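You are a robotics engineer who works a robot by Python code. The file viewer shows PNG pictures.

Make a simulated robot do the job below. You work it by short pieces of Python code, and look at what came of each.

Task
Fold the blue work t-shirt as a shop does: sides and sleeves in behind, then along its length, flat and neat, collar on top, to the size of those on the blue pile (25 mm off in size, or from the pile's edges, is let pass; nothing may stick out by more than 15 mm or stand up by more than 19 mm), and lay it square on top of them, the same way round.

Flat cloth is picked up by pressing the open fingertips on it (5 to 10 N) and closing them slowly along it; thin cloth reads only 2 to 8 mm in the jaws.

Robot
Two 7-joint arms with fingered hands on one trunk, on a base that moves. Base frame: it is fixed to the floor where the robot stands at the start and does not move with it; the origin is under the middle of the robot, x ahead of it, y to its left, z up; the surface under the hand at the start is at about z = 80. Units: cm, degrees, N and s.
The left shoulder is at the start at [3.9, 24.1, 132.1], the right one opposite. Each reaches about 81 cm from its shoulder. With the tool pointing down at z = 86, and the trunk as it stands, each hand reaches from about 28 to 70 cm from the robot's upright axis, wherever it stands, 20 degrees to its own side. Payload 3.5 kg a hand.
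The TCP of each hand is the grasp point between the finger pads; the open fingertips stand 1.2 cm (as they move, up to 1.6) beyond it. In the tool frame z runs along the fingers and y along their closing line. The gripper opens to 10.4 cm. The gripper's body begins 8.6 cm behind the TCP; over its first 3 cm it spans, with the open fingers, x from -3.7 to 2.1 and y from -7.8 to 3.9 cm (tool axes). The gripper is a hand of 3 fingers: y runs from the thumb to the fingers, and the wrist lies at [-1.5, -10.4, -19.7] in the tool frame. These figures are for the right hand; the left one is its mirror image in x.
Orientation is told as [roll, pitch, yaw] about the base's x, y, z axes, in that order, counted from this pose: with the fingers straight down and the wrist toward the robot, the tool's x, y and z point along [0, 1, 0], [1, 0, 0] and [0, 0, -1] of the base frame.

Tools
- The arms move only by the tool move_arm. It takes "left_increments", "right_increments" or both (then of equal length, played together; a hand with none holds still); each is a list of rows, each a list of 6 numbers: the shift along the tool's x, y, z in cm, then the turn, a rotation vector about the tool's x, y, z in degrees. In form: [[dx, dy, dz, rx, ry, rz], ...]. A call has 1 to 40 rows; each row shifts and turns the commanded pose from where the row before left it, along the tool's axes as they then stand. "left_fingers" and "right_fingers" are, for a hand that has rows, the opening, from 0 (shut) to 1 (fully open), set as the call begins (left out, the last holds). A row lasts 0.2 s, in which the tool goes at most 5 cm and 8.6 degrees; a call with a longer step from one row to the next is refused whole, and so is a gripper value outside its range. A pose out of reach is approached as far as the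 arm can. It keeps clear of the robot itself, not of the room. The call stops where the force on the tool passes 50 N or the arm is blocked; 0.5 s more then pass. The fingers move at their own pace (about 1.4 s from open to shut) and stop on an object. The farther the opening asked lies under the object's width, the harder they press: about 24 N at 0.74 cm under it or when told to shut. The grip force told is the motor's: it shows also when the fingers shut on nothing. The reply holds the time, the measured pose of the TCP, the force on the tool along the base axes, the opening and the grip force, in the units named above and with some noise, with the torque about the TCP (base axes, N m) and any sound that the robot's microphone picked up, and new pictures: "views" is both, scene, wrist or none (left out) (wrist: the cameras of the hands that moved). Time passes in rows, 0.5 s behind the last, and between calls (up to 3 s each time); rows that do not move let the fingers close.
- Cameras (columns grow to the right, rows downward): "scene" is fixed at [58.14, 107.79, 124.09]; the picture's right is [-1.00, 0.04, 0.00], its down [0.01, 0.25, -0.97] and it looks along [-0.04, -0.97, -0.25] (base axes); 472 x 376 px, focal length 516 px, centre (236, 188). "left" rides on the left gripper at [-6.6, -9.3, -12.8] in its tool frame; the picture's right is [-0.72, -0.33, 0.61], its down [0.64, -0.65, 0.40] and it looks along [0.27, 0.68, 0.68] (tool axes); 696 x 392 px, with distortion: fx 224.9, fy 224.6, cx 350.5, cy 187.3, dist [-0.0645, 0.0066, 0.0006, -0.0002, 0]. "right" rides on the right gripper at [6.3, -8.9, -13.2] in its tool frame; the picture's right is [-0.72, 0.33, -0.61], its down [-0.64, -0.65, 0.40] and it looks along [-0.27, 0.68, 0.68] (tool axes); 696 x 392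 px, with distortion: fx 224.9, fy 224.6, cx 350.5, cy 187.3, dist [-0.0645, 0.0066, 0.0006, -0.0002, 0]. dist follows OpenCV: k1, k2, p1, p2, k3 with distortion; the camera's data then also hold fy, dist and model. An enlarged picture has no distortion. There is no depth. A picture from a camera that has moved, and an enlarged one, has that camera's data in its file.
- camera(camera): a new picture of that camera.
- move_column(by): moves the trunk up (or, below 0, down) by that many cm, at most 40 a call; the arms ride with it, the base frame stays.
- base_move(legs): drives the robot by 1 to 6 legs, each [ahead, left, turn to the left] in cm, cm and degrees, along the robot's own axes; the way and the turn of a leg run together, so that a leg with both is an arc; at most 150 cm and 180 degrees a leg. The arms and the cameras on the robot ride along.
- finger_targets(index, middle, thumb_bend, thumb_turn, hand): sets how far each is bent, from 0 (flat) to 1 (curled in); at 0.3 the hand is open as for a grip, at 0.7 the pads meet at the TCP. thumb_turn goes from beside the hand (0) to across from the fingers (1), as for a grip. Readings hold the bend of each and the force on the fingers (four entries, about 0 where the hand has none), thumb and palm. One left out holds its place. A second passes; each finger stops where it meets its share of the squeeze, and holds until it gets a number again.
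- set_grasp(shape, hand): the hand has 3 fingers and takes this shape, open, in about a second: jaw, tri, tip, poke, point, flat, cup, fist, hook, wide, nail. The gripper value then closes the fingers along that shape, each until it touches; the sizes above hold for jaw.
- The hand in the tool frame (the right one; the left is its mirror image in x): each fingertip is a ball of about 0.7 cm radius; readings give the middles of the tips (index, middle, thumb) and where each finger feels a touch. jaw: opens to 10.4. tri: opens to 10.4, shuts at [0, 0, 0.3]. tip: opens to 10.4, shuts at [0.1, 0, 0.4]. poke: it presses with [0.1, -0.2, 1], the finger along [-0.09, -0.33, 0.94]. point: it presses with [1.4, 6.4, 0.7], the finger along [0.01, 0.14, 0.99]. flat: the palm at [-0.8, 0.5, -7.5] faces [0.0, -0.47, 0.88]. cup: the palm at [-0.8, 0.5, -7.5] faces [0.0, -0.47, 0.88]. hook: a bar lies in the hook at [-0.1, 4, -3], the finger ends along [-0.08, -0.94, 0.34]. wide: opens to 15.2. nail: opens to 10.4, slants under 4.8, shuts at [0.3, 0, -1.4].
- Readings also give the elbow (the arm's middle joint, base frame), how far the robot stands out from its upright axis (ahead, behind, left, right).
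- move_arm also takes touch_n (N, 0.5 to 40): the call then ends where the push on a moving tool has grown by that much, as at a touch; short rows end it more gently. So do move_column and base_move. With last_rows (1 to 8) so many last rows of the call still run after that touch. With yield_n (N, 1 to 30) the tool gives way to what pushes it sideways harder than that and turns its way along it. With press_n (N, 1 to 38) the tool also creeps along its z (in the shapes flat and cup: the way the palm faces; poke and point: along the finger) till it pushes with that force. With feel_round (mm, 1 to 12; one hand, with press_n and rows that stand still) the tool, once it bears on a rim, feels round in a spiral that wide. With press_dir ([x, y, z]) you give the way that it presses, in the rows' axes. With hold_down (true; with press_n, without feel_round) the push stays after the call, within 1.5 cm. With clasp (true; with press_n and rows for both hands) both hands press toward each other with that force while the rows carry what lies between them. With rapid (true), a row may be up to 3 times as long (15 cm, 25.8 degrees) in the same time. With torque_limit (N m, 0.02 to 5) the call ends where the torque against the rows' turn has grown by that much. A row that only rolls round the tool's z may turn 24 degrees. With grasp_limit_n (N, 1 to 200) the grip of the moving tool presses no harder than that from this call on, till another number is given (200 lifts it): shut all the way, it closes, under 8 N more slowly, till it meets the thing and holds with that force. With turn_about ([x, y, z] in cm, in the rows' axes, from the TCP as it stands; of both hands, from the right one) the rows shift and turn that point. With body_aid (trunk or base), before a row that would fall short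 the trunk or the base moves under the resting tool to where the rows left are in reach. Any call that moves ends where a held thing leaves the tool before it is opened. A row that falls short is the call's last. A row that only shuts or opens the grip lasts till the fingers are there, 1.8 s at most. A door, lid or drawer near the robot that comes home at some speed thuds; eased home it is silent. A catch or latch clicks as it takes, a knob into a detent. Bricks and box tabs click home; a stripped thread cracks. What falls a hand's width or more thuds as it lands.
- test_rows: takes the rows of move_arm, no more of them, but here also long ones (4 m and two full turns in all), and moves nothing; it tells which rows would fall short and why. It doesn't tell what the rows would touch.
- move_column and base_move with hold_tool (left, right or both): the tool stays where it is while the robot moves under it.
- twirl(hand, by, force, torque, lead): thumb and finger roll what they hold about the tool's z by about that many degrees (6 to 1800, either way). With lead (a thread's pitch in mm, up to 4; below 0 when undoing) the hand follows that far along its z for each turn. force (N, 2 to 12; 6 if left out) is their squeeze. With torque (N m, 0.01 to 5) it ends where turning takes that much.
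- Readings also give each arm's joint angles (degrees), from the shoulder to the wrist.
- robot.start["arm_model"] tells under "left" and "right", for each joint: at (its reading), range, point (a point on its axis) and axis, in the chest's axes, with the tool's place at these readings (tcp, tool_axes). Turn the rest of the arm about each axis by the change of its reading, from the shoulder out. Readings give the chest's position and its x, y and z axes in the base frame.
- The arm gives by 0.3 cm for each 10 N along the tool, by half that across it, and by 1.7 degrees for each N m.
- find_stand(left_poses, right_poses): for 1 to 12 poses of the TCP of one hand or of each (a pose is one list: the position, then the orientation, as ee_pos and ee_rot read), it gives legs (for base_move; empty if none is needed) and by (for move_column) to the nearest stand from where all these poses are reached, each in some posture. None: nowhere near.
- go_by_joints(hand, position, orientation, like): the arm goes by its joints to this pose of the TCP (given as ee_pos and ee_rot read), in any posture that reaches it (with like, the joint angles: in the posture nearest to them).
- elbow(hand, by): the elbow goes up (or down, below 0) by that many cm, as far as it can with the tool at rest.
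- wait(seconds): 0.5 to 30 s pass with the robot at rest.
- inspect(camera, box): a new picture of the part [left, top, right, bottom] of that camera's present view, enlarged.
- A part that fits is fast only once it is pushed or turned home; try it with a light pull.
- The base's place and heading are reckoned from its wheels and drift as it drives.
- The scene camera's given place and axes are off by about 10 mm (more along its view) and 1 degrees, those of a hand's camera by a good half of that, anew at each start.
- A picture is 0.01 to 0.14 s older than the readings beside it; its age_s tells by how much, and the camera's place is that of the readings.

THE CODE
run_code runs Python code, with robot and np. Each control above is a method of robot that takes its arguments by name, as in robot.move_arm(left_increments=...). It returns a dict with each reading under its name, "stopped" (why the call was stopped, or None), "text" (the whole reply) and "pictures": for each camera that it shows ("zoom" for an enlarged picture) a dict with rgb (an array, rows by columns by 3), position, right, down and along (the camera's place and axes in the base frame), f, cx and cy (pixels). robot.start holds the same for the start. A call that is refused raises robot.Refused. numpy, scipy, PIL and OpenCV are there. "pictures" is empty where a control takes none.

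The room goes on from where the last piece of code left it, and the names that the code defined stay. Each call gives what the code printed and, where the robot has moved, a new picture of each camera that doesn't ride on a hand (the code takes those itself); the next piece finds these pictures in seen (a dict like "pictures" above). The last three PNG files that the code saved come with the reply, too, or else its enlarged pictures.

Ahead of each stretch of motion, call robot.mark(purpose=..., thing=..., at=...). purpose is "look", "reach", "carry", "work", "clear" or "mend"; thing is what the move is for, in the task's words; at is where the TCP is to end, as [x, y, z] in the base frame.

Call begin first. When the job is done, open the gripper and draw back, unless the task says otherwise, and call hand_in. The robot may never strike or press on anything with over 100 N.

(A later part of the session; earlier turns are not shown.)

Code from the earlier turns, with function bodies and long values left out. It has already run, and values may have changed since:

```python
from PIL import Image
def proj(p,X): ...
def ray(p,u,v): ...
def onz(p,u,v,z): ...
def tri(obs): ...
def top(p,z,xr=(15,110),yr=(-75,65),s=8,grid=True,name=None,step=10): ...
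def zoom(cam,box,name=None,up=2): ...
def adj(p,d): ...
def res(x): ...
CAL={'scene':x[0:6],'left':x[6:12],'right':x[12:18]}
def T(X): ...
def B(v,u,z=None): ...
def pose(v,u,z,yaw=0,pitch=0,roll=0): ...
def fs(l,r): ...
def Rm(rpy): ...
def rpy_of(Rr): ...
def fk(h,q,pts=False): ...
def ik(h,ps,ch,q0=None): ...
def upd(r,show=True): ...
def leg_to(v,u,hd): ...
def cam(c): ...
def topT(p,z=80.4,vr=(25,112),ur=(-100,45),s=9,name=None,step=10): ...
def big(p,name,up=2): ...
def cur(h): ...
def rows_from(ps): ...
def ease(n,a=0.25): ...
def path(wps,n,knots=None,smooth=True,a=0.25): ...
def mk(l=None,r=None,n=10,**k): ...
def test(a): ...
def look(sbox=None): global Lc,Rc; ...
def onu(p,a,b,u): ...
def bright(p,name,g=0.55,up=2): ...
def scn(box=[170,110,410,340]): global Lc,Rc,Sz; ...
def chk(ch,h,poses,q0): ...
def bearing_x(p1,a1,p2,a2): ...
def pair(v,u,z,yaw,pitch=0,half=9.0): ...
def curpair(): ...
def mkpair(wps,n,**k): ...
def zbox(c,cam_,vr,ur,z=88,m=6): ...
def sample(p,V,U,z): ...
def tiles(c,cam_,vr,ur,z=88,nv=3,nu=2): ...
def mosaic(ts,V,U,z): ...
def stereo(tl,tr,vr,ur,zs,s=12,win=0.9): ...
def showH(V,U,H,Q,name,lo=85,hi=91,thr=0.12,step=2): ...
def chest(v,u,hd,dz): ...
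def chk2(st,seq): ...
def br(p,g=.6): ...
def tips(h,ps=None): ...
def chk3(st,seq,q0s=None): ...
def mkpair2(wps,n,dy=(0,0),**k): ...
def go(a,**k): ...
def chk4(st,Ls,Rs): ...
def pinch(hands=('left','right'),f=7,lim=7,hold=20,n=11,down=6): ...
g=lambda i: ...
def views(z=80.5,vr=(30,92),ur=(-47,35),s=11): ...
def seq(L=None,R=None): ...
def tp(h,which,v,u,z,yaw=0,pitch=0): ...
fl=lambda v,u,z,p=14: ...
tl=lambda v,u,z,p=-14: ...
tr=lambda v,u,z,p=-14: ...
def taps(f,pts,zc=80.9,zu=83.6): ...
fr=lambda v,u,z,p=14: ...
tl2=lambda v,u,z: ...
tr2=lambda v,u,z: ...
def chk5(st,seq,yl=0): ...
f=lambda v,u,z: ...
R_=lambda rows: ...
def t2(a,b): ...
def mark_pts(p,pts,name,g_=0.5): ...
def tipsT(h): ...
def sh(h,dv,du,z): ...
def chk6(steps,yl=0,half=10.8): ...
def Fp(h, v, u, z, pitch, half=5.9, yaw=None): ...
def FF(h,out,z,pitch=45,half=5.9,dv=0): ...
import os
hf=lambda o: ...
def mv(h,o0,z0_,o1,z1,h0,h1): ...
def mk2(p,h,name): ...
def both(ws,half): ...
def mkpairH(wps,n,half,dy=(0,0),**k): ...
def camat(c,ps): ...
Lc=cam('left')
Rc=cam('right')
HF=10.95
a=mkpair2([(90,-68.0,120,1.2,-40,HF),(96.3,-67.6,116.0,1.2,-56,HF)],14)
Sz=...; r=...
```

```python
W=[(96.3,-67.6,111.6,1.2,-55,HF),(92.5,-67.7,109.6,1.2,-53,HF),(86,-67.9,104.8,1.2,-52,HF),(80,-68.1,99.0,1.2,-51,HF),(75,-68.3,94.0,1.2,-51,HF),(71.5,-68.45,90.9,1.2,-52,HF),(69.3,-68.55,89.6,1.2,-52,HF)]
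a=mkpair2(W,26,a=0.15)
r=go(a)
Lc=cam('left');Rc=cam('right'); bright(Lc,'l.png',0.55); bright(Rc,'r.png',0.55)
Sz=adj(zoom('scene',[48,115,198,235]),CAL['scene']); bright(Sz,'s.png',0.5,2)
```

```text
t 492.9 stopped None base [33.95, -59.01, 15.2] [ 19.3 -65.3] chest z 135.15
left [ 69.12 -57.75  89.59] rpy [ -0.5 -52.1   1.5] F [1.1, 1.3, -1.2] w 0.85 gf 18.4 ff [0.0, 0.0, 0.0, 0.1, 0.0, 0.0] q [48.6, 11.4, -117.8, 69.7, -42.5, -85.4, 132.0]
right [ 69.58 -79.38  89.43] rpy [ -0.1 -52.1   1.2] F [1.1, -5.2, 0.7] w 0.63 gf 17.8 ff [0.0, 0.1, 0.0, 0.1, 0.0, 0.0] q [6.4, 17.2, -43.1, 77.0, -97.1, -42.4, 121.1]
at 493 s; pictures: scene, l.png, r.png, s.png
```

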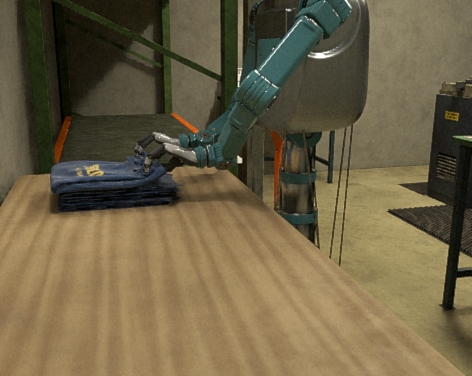

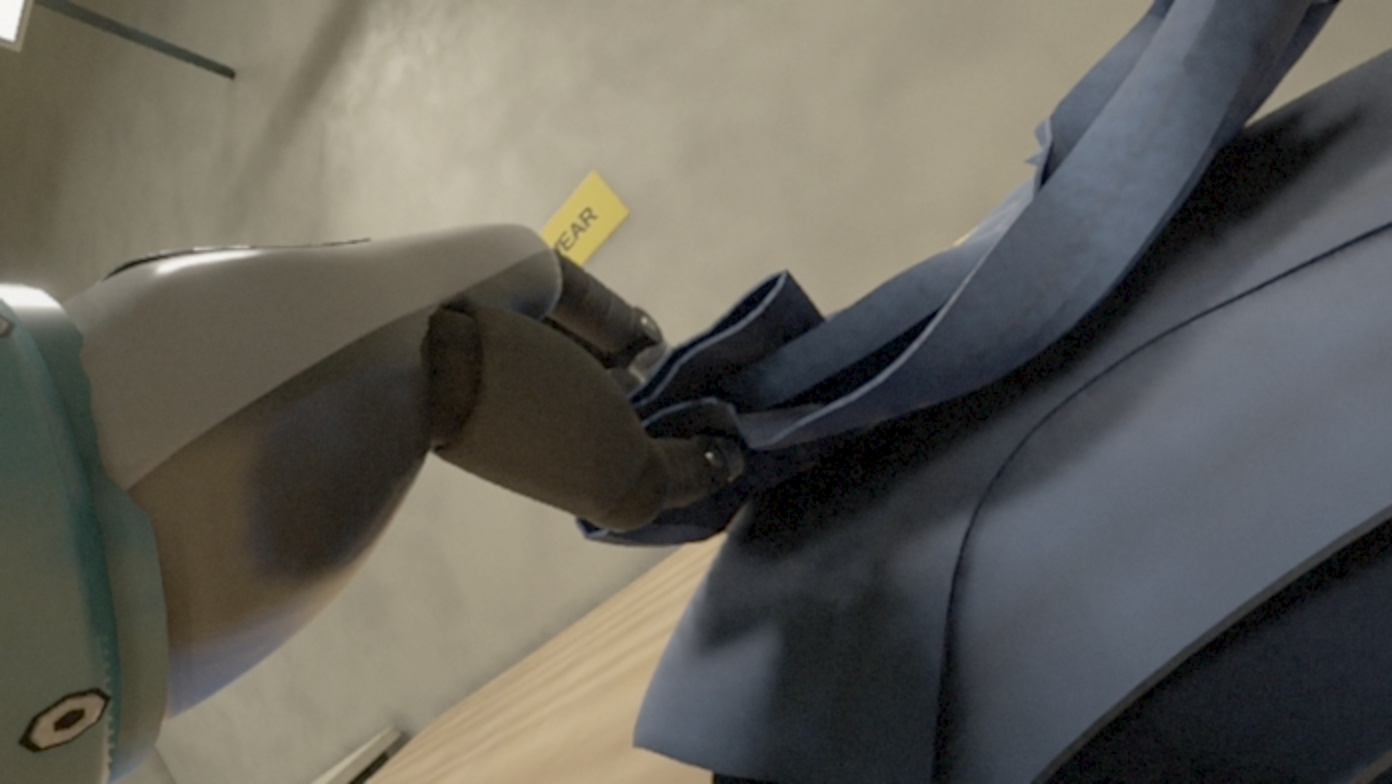

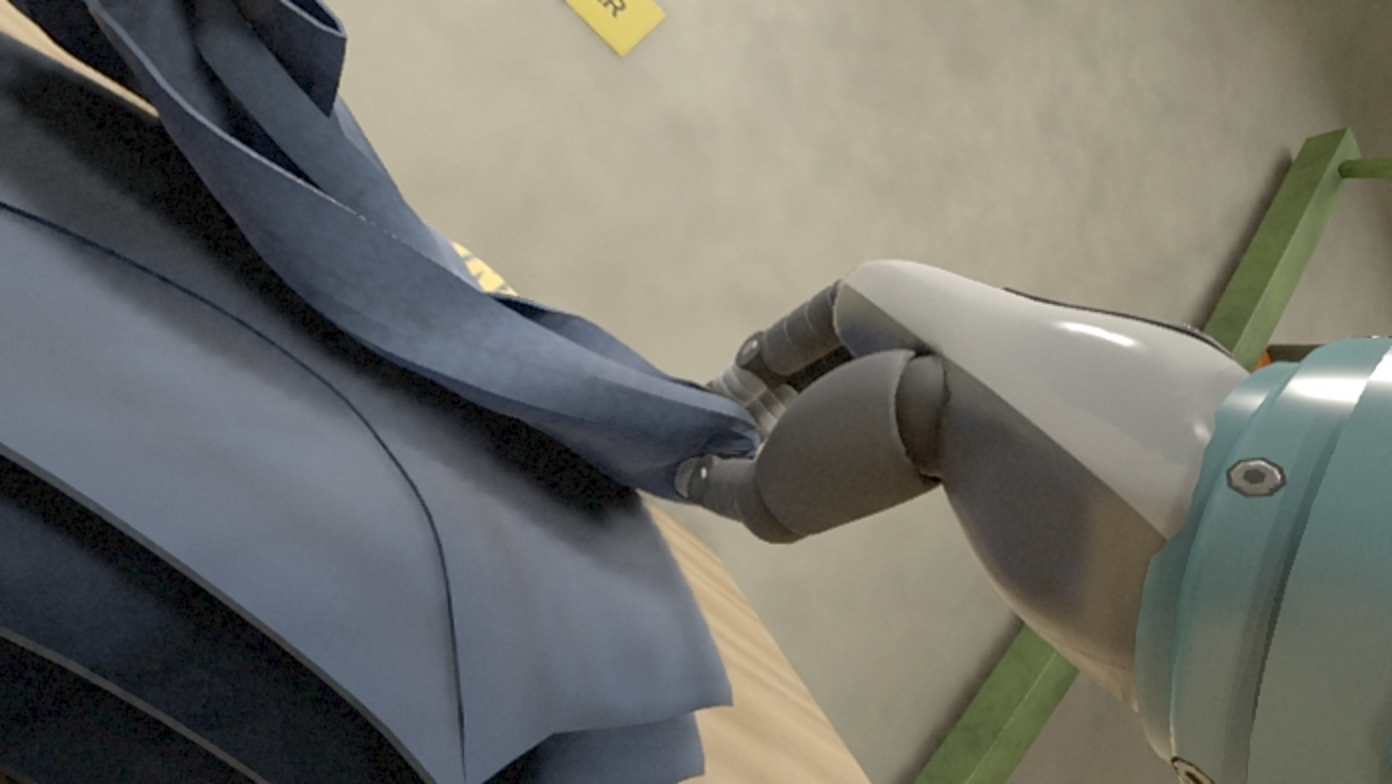

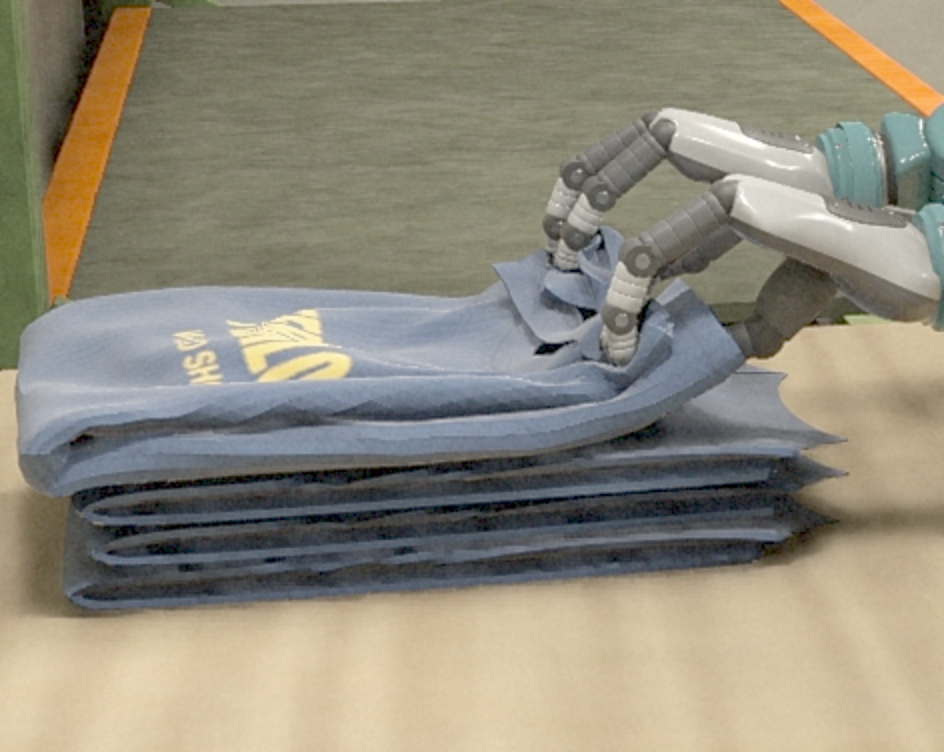

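```python
H=adj(zoom('scene',[118,140,178,190]),CAL['scene']); bright(H,'a.png',0.45,2)
F=adj(zoom('scene',[45,150,115,215]),CAL['scene']); bright(F,'b.png',0.45,2)
print('pile apex',onu(Sz,72/2,505/2,-55),'packet apex',onu(Sz,20/2,465/2,-55))
print('pile shoulder L',onu(Sz,800/2,452/2,-55),'hem corner',onu(Sz,742/2,350/2,-54.5),'sh corner',onu(Sz,672/2,340/2,-55.5))
print('pile corners by wrist',T(onz(Lc,635/2,745/2,85.2)).round(1),T(onz(Rc,732/2,706/2,85.2)).round(1))
```

```text
pile apex [ 92.78538741 -55.          85.445877  ] packet apex [ 94.78970872 -55.          87.40359313]
pile shoulder L [ 60.54942019 -55.          85.73850601] hem corner [ 63.16199411 -54.5         90.86966297] sh corner [ 66.22066432 -55.5         91.29057631]
pile corners by wrist [ 62.5 -54.3  85.2] [ 63.6 -82.7  85.2]
at 493 s; pictures: a.png, b.png
```

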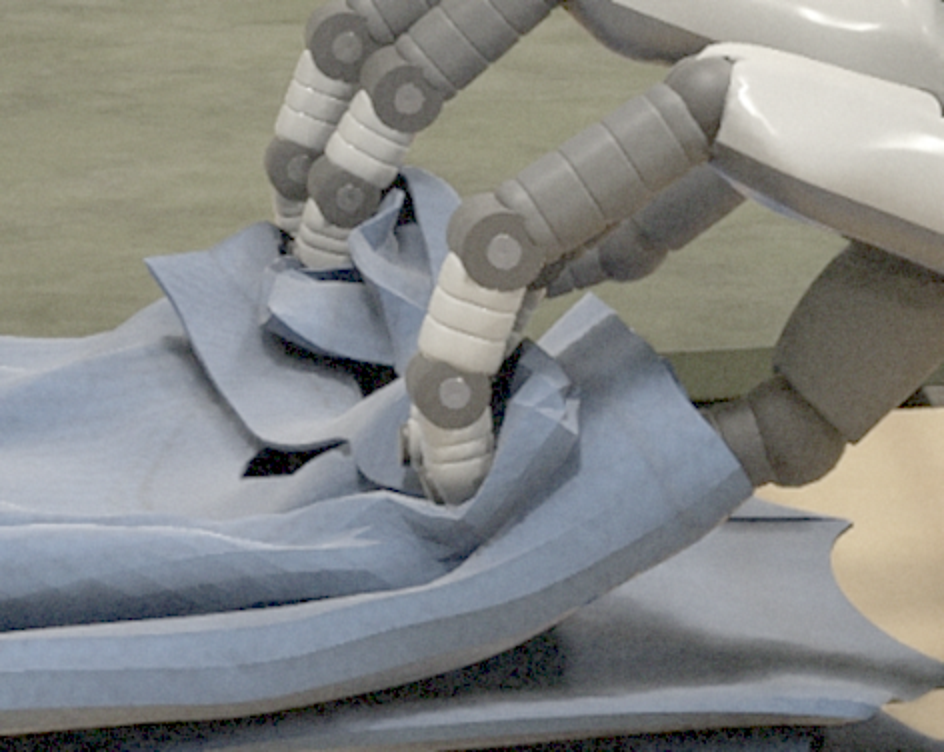

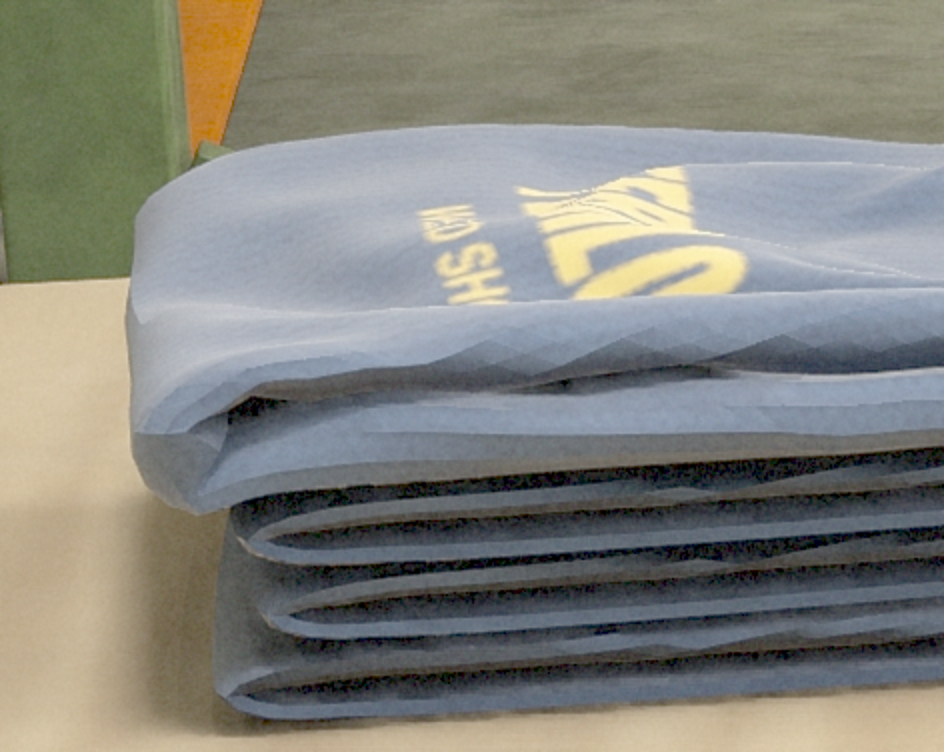

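```python
r=go(mkpair2([(68.3,-68.55,88.5,1.2,-53,HF)],5))
robot.mark(purpose='clear',thing='the blue t-shirt on the blue pile',at=B(57,-79.5,94).tolist())
r=go(mkpair2([(68.9,-68.55,89.7,1.2,-53,HF)],3),left_fingers=0.45,right_fingers=0.45)
H=adj(zoom('scene',[118,140,178,190]),CAL['scene']); bright(H,'a.png',0.45,2)
```

```text
t 494.4 stopped None base [33.95, -59.01, 15.2] [ 19.3 -65.3] chest z 135.16
left [ 68.15 -57.59  88.54] rpy [  0.  -52.8   1.6] F [0.9, 1.4, -0.3] w 0.85 gf 18.0 ff [0.0, 0.1, 0.0, 0.0, 0.0, 0.0] q [45.2, 11.1, -115.6, 67.2, -45.8, -85.5, 132.0]
right [ 68.6  -79.48  88.59] rpy [  0.1 -53.3   1. ] F [0.7, -5.0, 1.1] w 0.63 gf 17.9 ff [0.0, 0.0, 0.1, 0.0, 0.0, 0.0] q [6.1, 17.4, -45.0, 74.8, -100.4, -45.2, 125.5]
t 495.9 stopped None base [33.95, -59.01, 15.2] [ 19.3 -65.3] chest z 135.16
left [ 68.58 -57.63  89.63] rpy [ -0.3 -53.2   1.3] F [0.1, 1.2, -1.0] w 4.66 gf 0.1 ff [0.0, 0.0, 0.0, 0.0, 0.1, 0.0] q [46.4, 12.2, -115.3, 69.7, -46.1, -85.5, 130.9]
right [ 69.1  -79.51  89.61] rpy [  0.1 -53.2   1. ] F [0.4, -5.4, 0.7] w 4.59 gf 0.0 ff [0.1, 0.1, 0.0, 0.0, 0.0, 0.0] q [6.0, 17.8, -43.8, 77.2, -98.5, -43.8, 122.8]
at 496 s; pictures: scene, a.png
```

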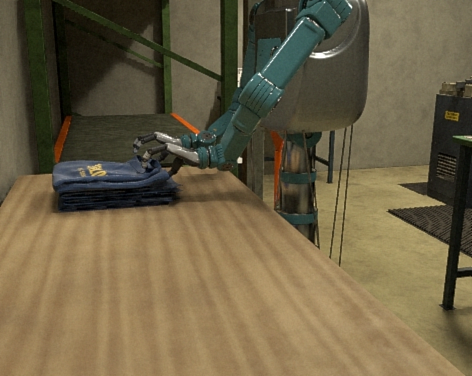

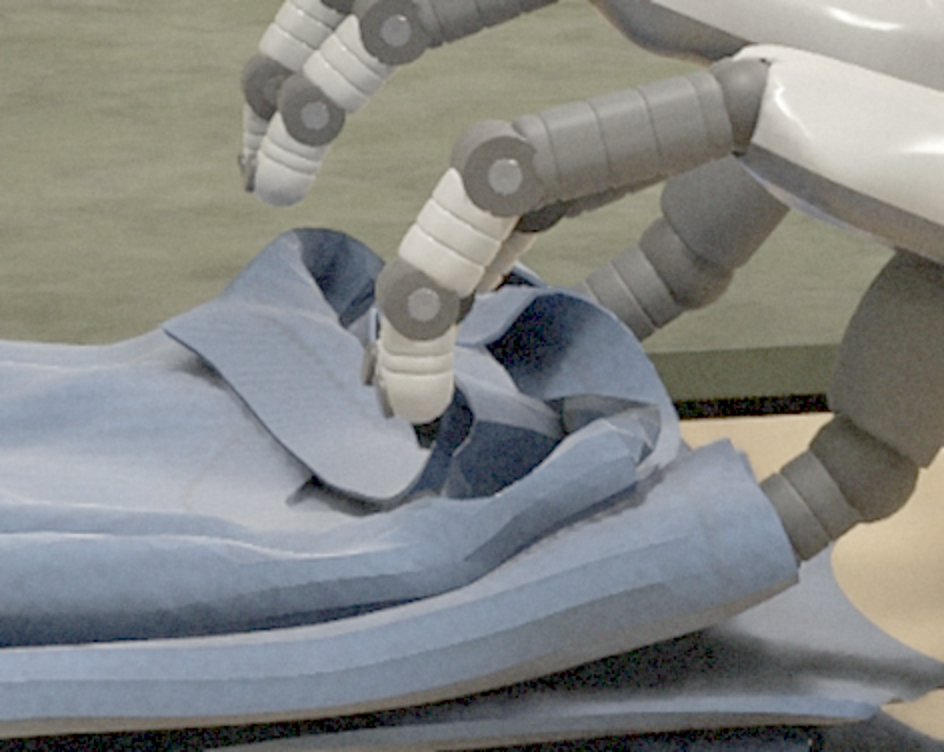

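```python
a=mkpair2([(65.5,-68.55,89.9,1.2,-53,HF),(62.5,-68.55,90.6,1.2,-50,HF),(61,-68.55,94,1.2,-35,HF),(64,-68.55,100,1.2,-8,HF)],16)
r=go(a)
Lc=cam('left');Rc=cam('right'); bright(Lc,'l.png',0.55); bright(Rc,'r.png',0.55)
Sz=adj(zoom('scene',[48,115,198,235]),CAL['scene']); bright(Sz,'s.png',0.5,2)
```

```text
t 499.9 stopped None base [33.95, -59.01, 15.2] [ 19.3 -65.3] chest z 135.18
left [ 63.78 -57.61 100.08] rpy [ 0.2 -8.   0.8] F [-0.2, 0.7, 0.1] w 4.74 gf 0.0 ff [0.1, 0.1, 0.0, 0.1, 0.0, 0.1] q [65.4, 28.3, -94.5, 114.0, 15.9, -84.2, 91.9]
right [ 64.25 -79.53 100.04] rpy [ 0.  -7.8  1.2] F [-0.1, -1.6, -0.1] w 4.59 gf 0.1 ff [0.0, 0.1, 0.0, 0.0, 0.1, 0.0] q [15.8, 22.8, -34.0, 120.9, -1.2, -83.1, 40.6]
at 500 s; pictures: scene, l.png, r.png, s.png
```

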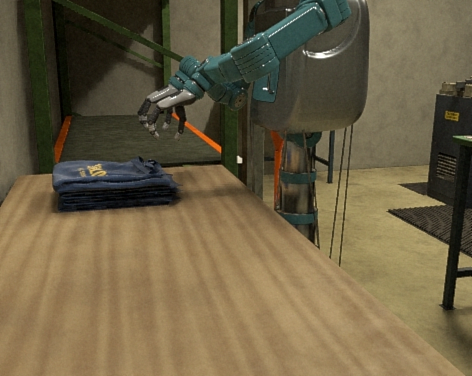

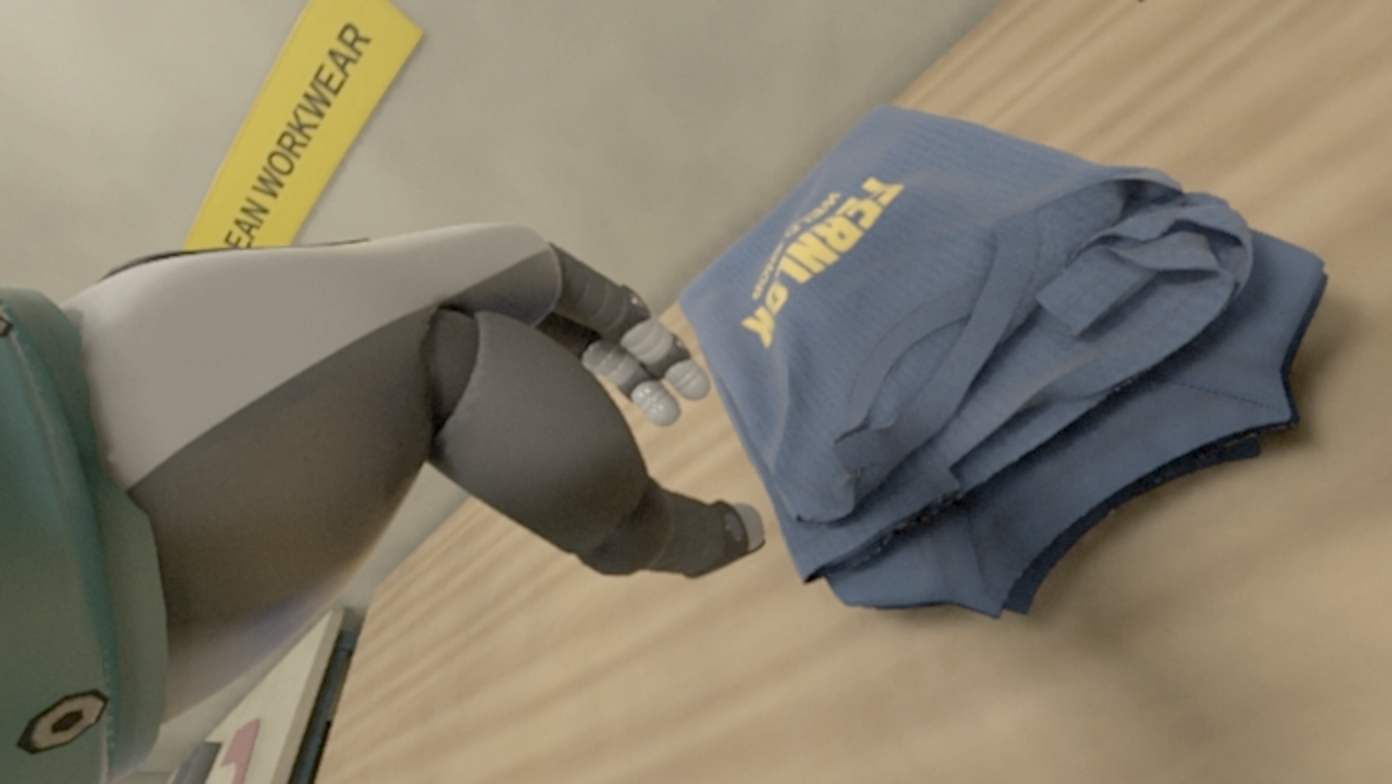

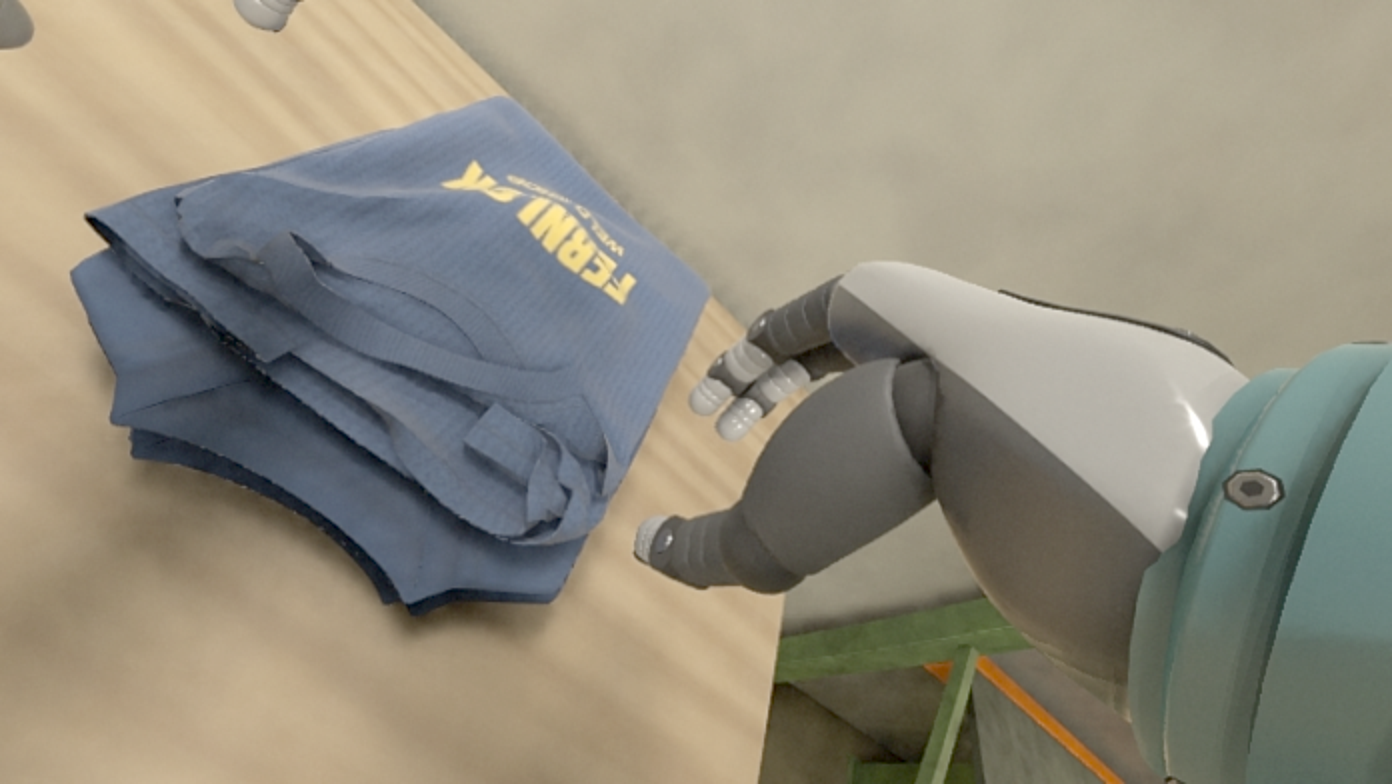

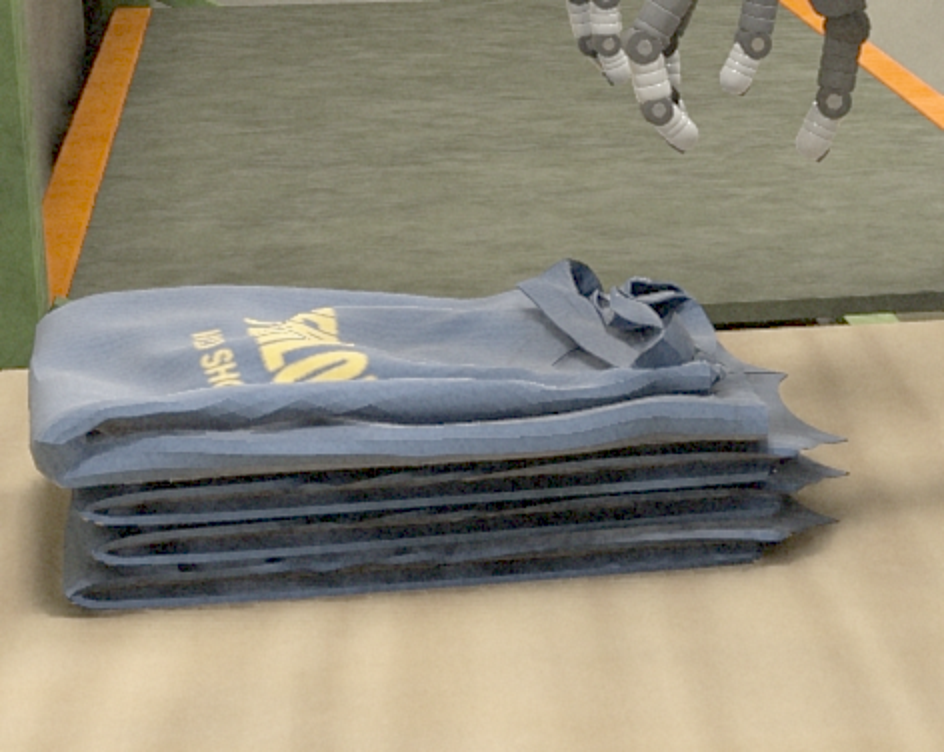

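```python
zl=adj(zoom('left',[370,50,680,320]),CAL['left']); zr=adj(zoom('right',[25,70,335,320]),CAL['right'])
s=26; vr=(54,80); ur=(-87,-50)
W=Image.new('RGB',((ur[1]-ur[0])*s,2*(vr[1]-vr[0])*s))
W.paste(g(topT(zl,88.5,vr,ur,s,None,5)),(0,0)); W.paste(g(topT(zr,88.5,vr,ur,s,None,5)),(0,(vr[1]-vr[0])*s)); W.save('a.png')
zr2=adj(zoom('right',[210,160,330,290]),CAL['right']); bright(zr2,'r.png',0.45)
zl2=adj(zoom('left',[490,65,650,185]),CAL['left']); bright(zl2,'l.png',0.45)
```

```text
at 500 s; pictures: a.png, r.png, l.png
```

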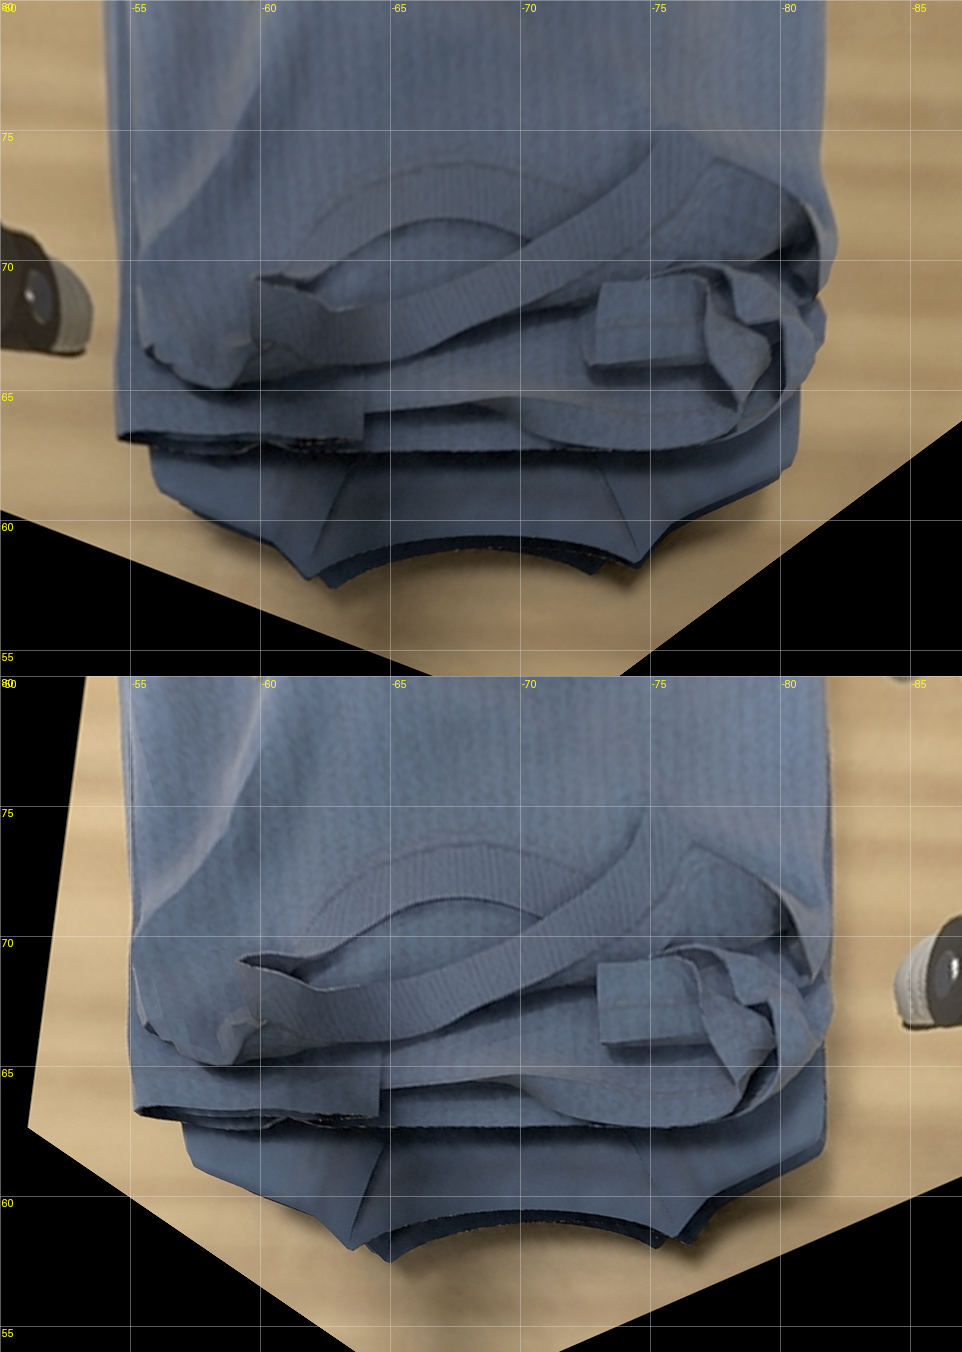

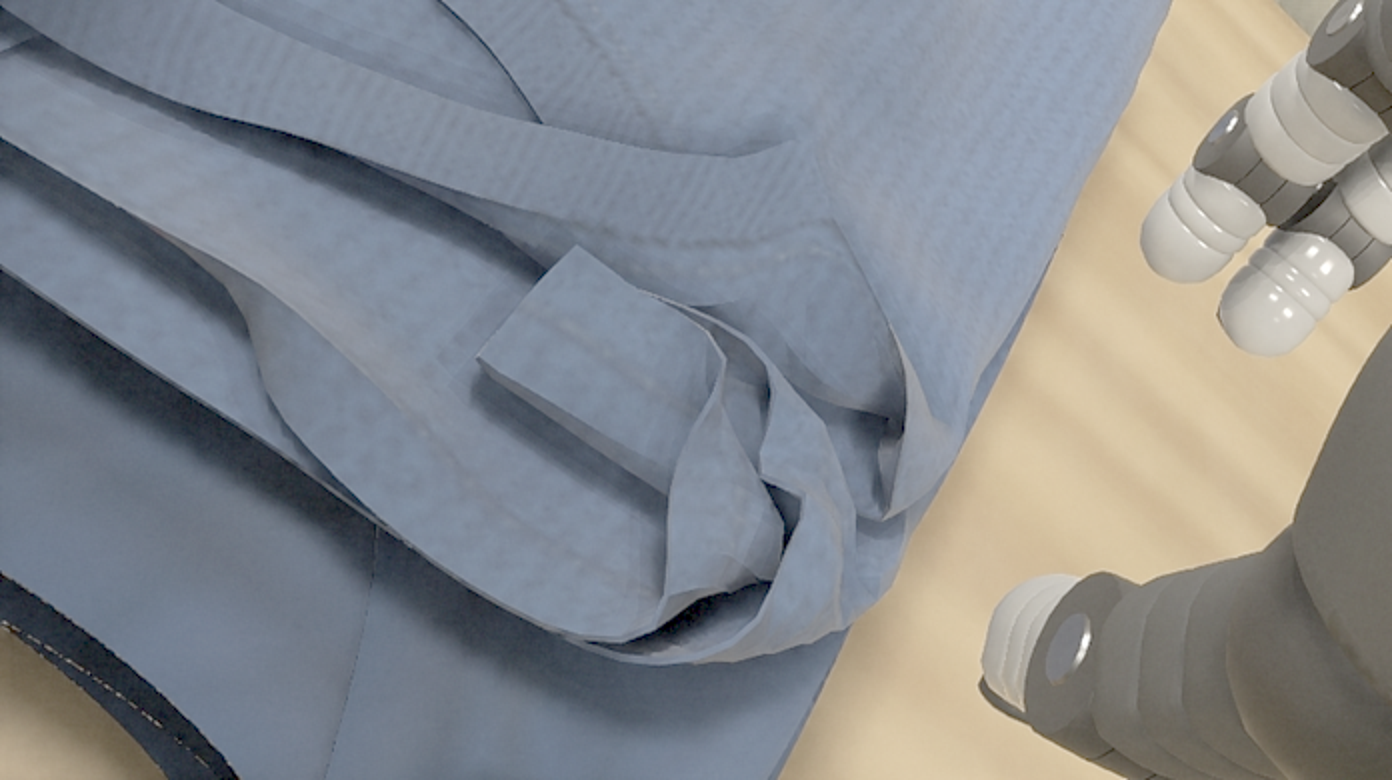

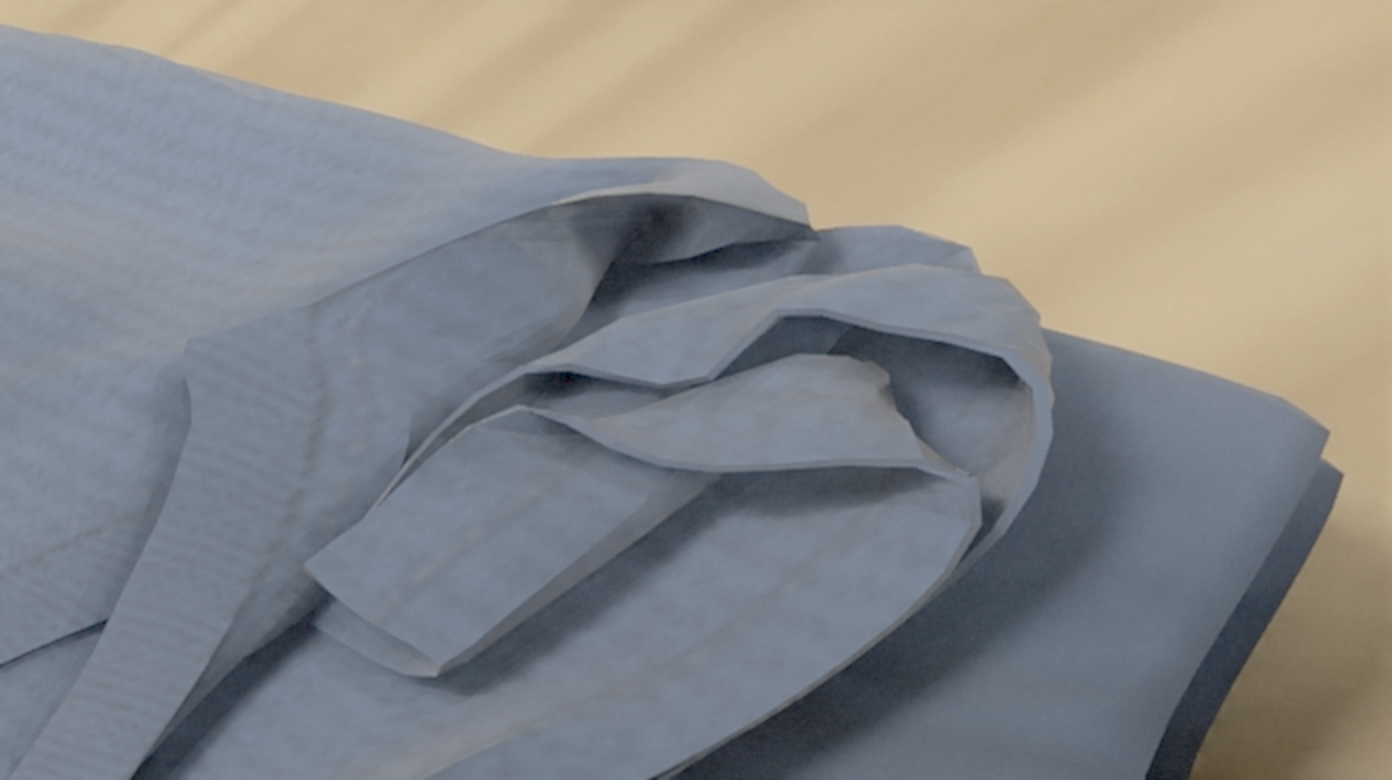

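```python
def t3(pl,a,pr,b):
    X,e=tri([(pl,a[0]/2,a[1]/2),(pr,b[0]/2,b[1]/2)]); return T(X).round(1),e
for k,a_,b_ in [('flap corner',(305,568),(576,245)),('flap fold end',(436,677),(478,360)),('ridge',(523,407),(724,362)),('shoulder R',(817,237),(887,517)),('tip R',(187,341),(812,137)),('band base R',(313,304),(834,221)),('inner corner',(975,478),(660,598)),('outer ridge',(778,314),(802,497))]:
    print(k,t3(zl2,a_,zr2,b_))
for k,a_,b_ in [('tip L',(833,444),(290,231)),('hem L',(806,582),(86,216)),('shoulder L',(800,518),(177,200)),('hem flap L',(961,493),(264,362)),('far L',(679,301),(503,97)),('far R',(893,106),(711,293)),('pile tip L',(995,614),(111,424)),('pile tip R',(1297,421),(407,607)),('pile sh L',(846,603),(70,273)),('pile sh R',(1326,263),(552,602))]:
    print(k,t2(a_,b_))
zl3=adj(zoom('left',[375,185,505,305]),CAL['left']); bright(zl3,'l.png',0.45)
zr3=adj(zoom('right',[35,75,215,200]),CAL['right']); bright(zr3,'r.png',0.45)
H=adj(zoom('scene',[118,145,178,195]),CAL['scene']); bright(H,'a.png',0.45,2)
```

```text
flap corner (array([ 68.7, -73. ,  88.9]), [[1.0, 0.8], [0.7, -0.8]])
flap fold end (array([ 66.6, -73.1,  87.3]), [[0.8, 0.7], [0.6, -0.7]])
ridge (array([ 68.2, -76.5,  89.7]), [[2.2, 1.6], [1.3, -1.7]])
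shoulder R (array([ 68.4, -81.2,  88.6]), [[1.9, 1.2], [0.9, -1.3]])
tip R (array([ 73.5, -75. ,  90.3]), [[0.7, 0.6], [0.5, -0.6]])
band base R (array([ 72.2, -76.5,  90.3]), [[2.3, 1.8], [1.5, -1.9]])
inner corner (array([ 63.8, -78.1,  89.2]), [[-6.3, -3.8], [-3.2, 4.1]])
outer ridge (array([ 67. , -79.2,  89.5]), [[2.8, 1.7], [1.4, -1.9]])
tip L (array([ 68.2, -60. ,  89.9]), [[0.3, 0.4], [0.4, -0.4]])
hem L (array([ 64. , -53.9,  86.8]), [[-0.1, -0.1], [-0.2, 0.1]])
shoulder L (array([ 66.2, -56. ,  88.9]), [[0.2, 0.2], [0.3, -0.2]])
hem flap L (array([ 63.7, -63.7,  86.7]), [[-0.8, -0.9], [-1.0, 0.8]])
far L (array([ 94.2, -54.1,  89.3]), [[0.3, 0.3], [0.3, -0.4]])
far R (array([ 92.7, -80.5,  90.2]), [[-1.0, -1.3], [-1.0, 1.0]])
pile tip L (array([ 58.9, -61.3,  83.6]), [[0.0, 0.0], [-0.0, 0.0]])
pile tip R (array([ 59.2, -76.4,  84.4]), [[-1.0, -0.7], [-0.6, 0.8]])
pile sh L (array([ 62.5, -55. ,  84.9]), [[0.5, 0.7], [1.0, -0.6]])
pile sh R (array([ 63.1, -82.7,  85.3]), [[2.2, 1.1], [0.9, -1.5]])
at 500 s; pictures: l.png, r.png, a.png
```

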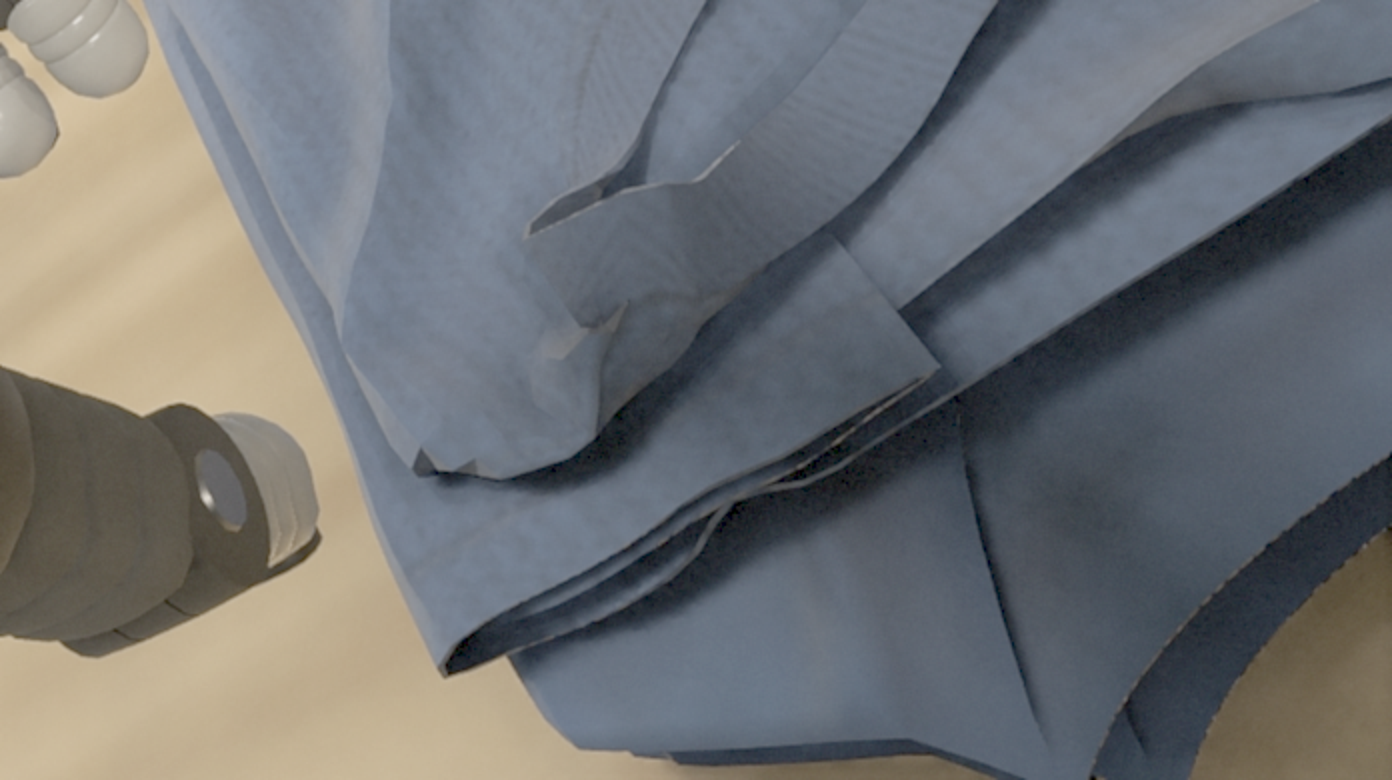

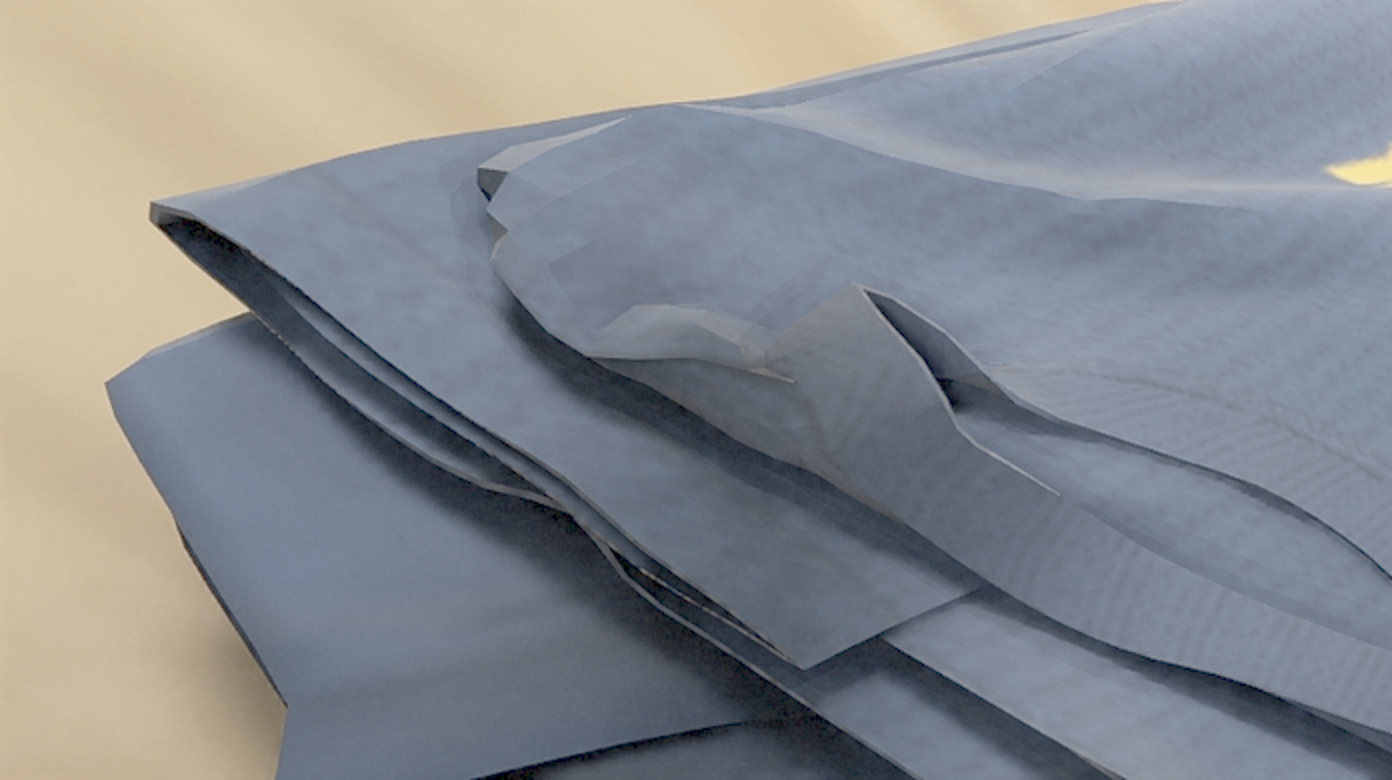

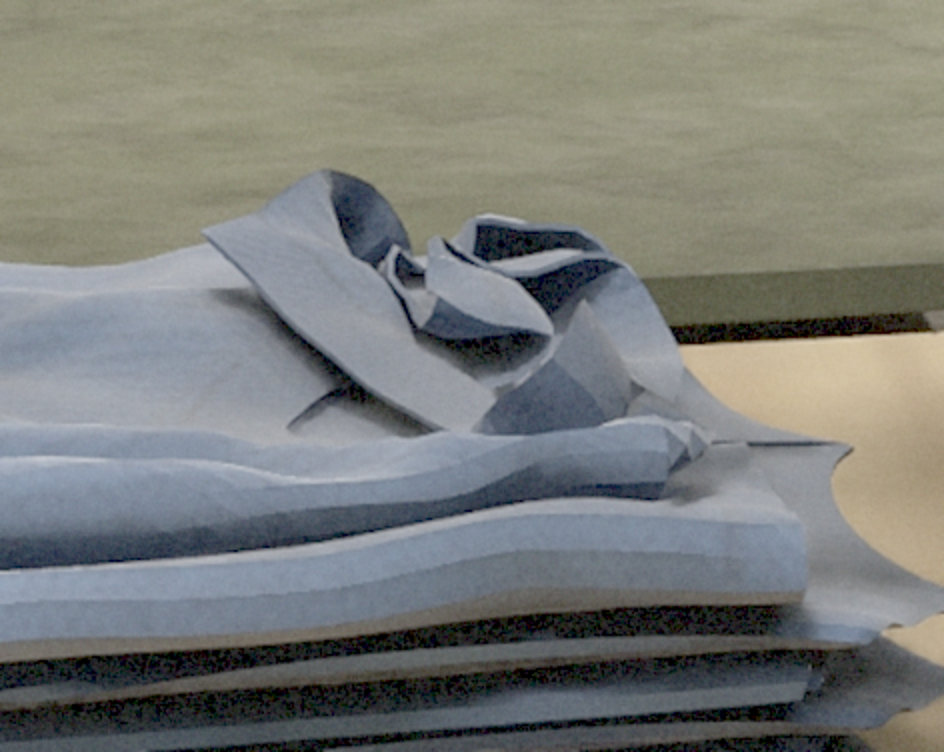

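```python
f=lambda v,u,z,p=8: tp('right','f',v,u,z,1,p)
robot.mark(purpose='mend',thing='brush the turned hem of the blue t-shirt flat',at=f(63.2,-76.4,88.0)[:3])
a=mk(r=[f(69.6,-76.2,94),f(69.9,-76.2,91.3)],n=7)
P=[f(69.8,-76.2,90.0),f(69.6,-76.2,89.1),f(68.8,-76.2,88.8),f(67.7,-76.3,88.85),f(66.6,-76.3,88.9),f(65.5,-76.4,88.7),f(64.4,-76.4,88.3),f(63.5,-76.4,88.0),f(63.0,-76.4,88.0),f(62.6,-76.4,89.2),f(62.8,-76.6,91.5)]
a['right_increments']+=rows_from([f(69.9,-76.2,91.3)]+P)
r=go(a)
Lc=cam('left');Rc=cam('right')
zl2=adj(zoom('left',[490,65,680,205]),CAL['left']); bright(zl2,'l.png',0.45)
bright(Rc,'r.png',0.5)
H=adj(zoom('scene',[118,145,178,195]),CAL['scene']); bright(H,'a.png',0.45,2)
```

```text
t 503.9 stopped None base [33.95, -59.01, 15.2] [ 19.3 -65.3] chest z 135.12
left [ 63.78 -57.63 100.05] rpy [ 0.2 -8.1  0.8] F [0.0, 0.2, 0.2] w 4.74 gf 0.0 ff [0.0, 0.0, 0.0, 0.1, 0.0, 0.0] q [65.4, 28.3, -94.5, 114.0, 15.9, -84.3, 92.0]
right [ 59.9  -76.4   92.32] rpy [0.  7.9 1.1] F [-0.1, -1.0, -0.6] w 4.59 gf 0.0 ff [0.1, 0.0, 0.1, 0.1, 0.1, 0.0] q [14.7, 16.7, -37.2, 110.1, 2.4, -87.0, 40.6]
at 504 s; pictures: scene, l.png, r.png, a.png
```

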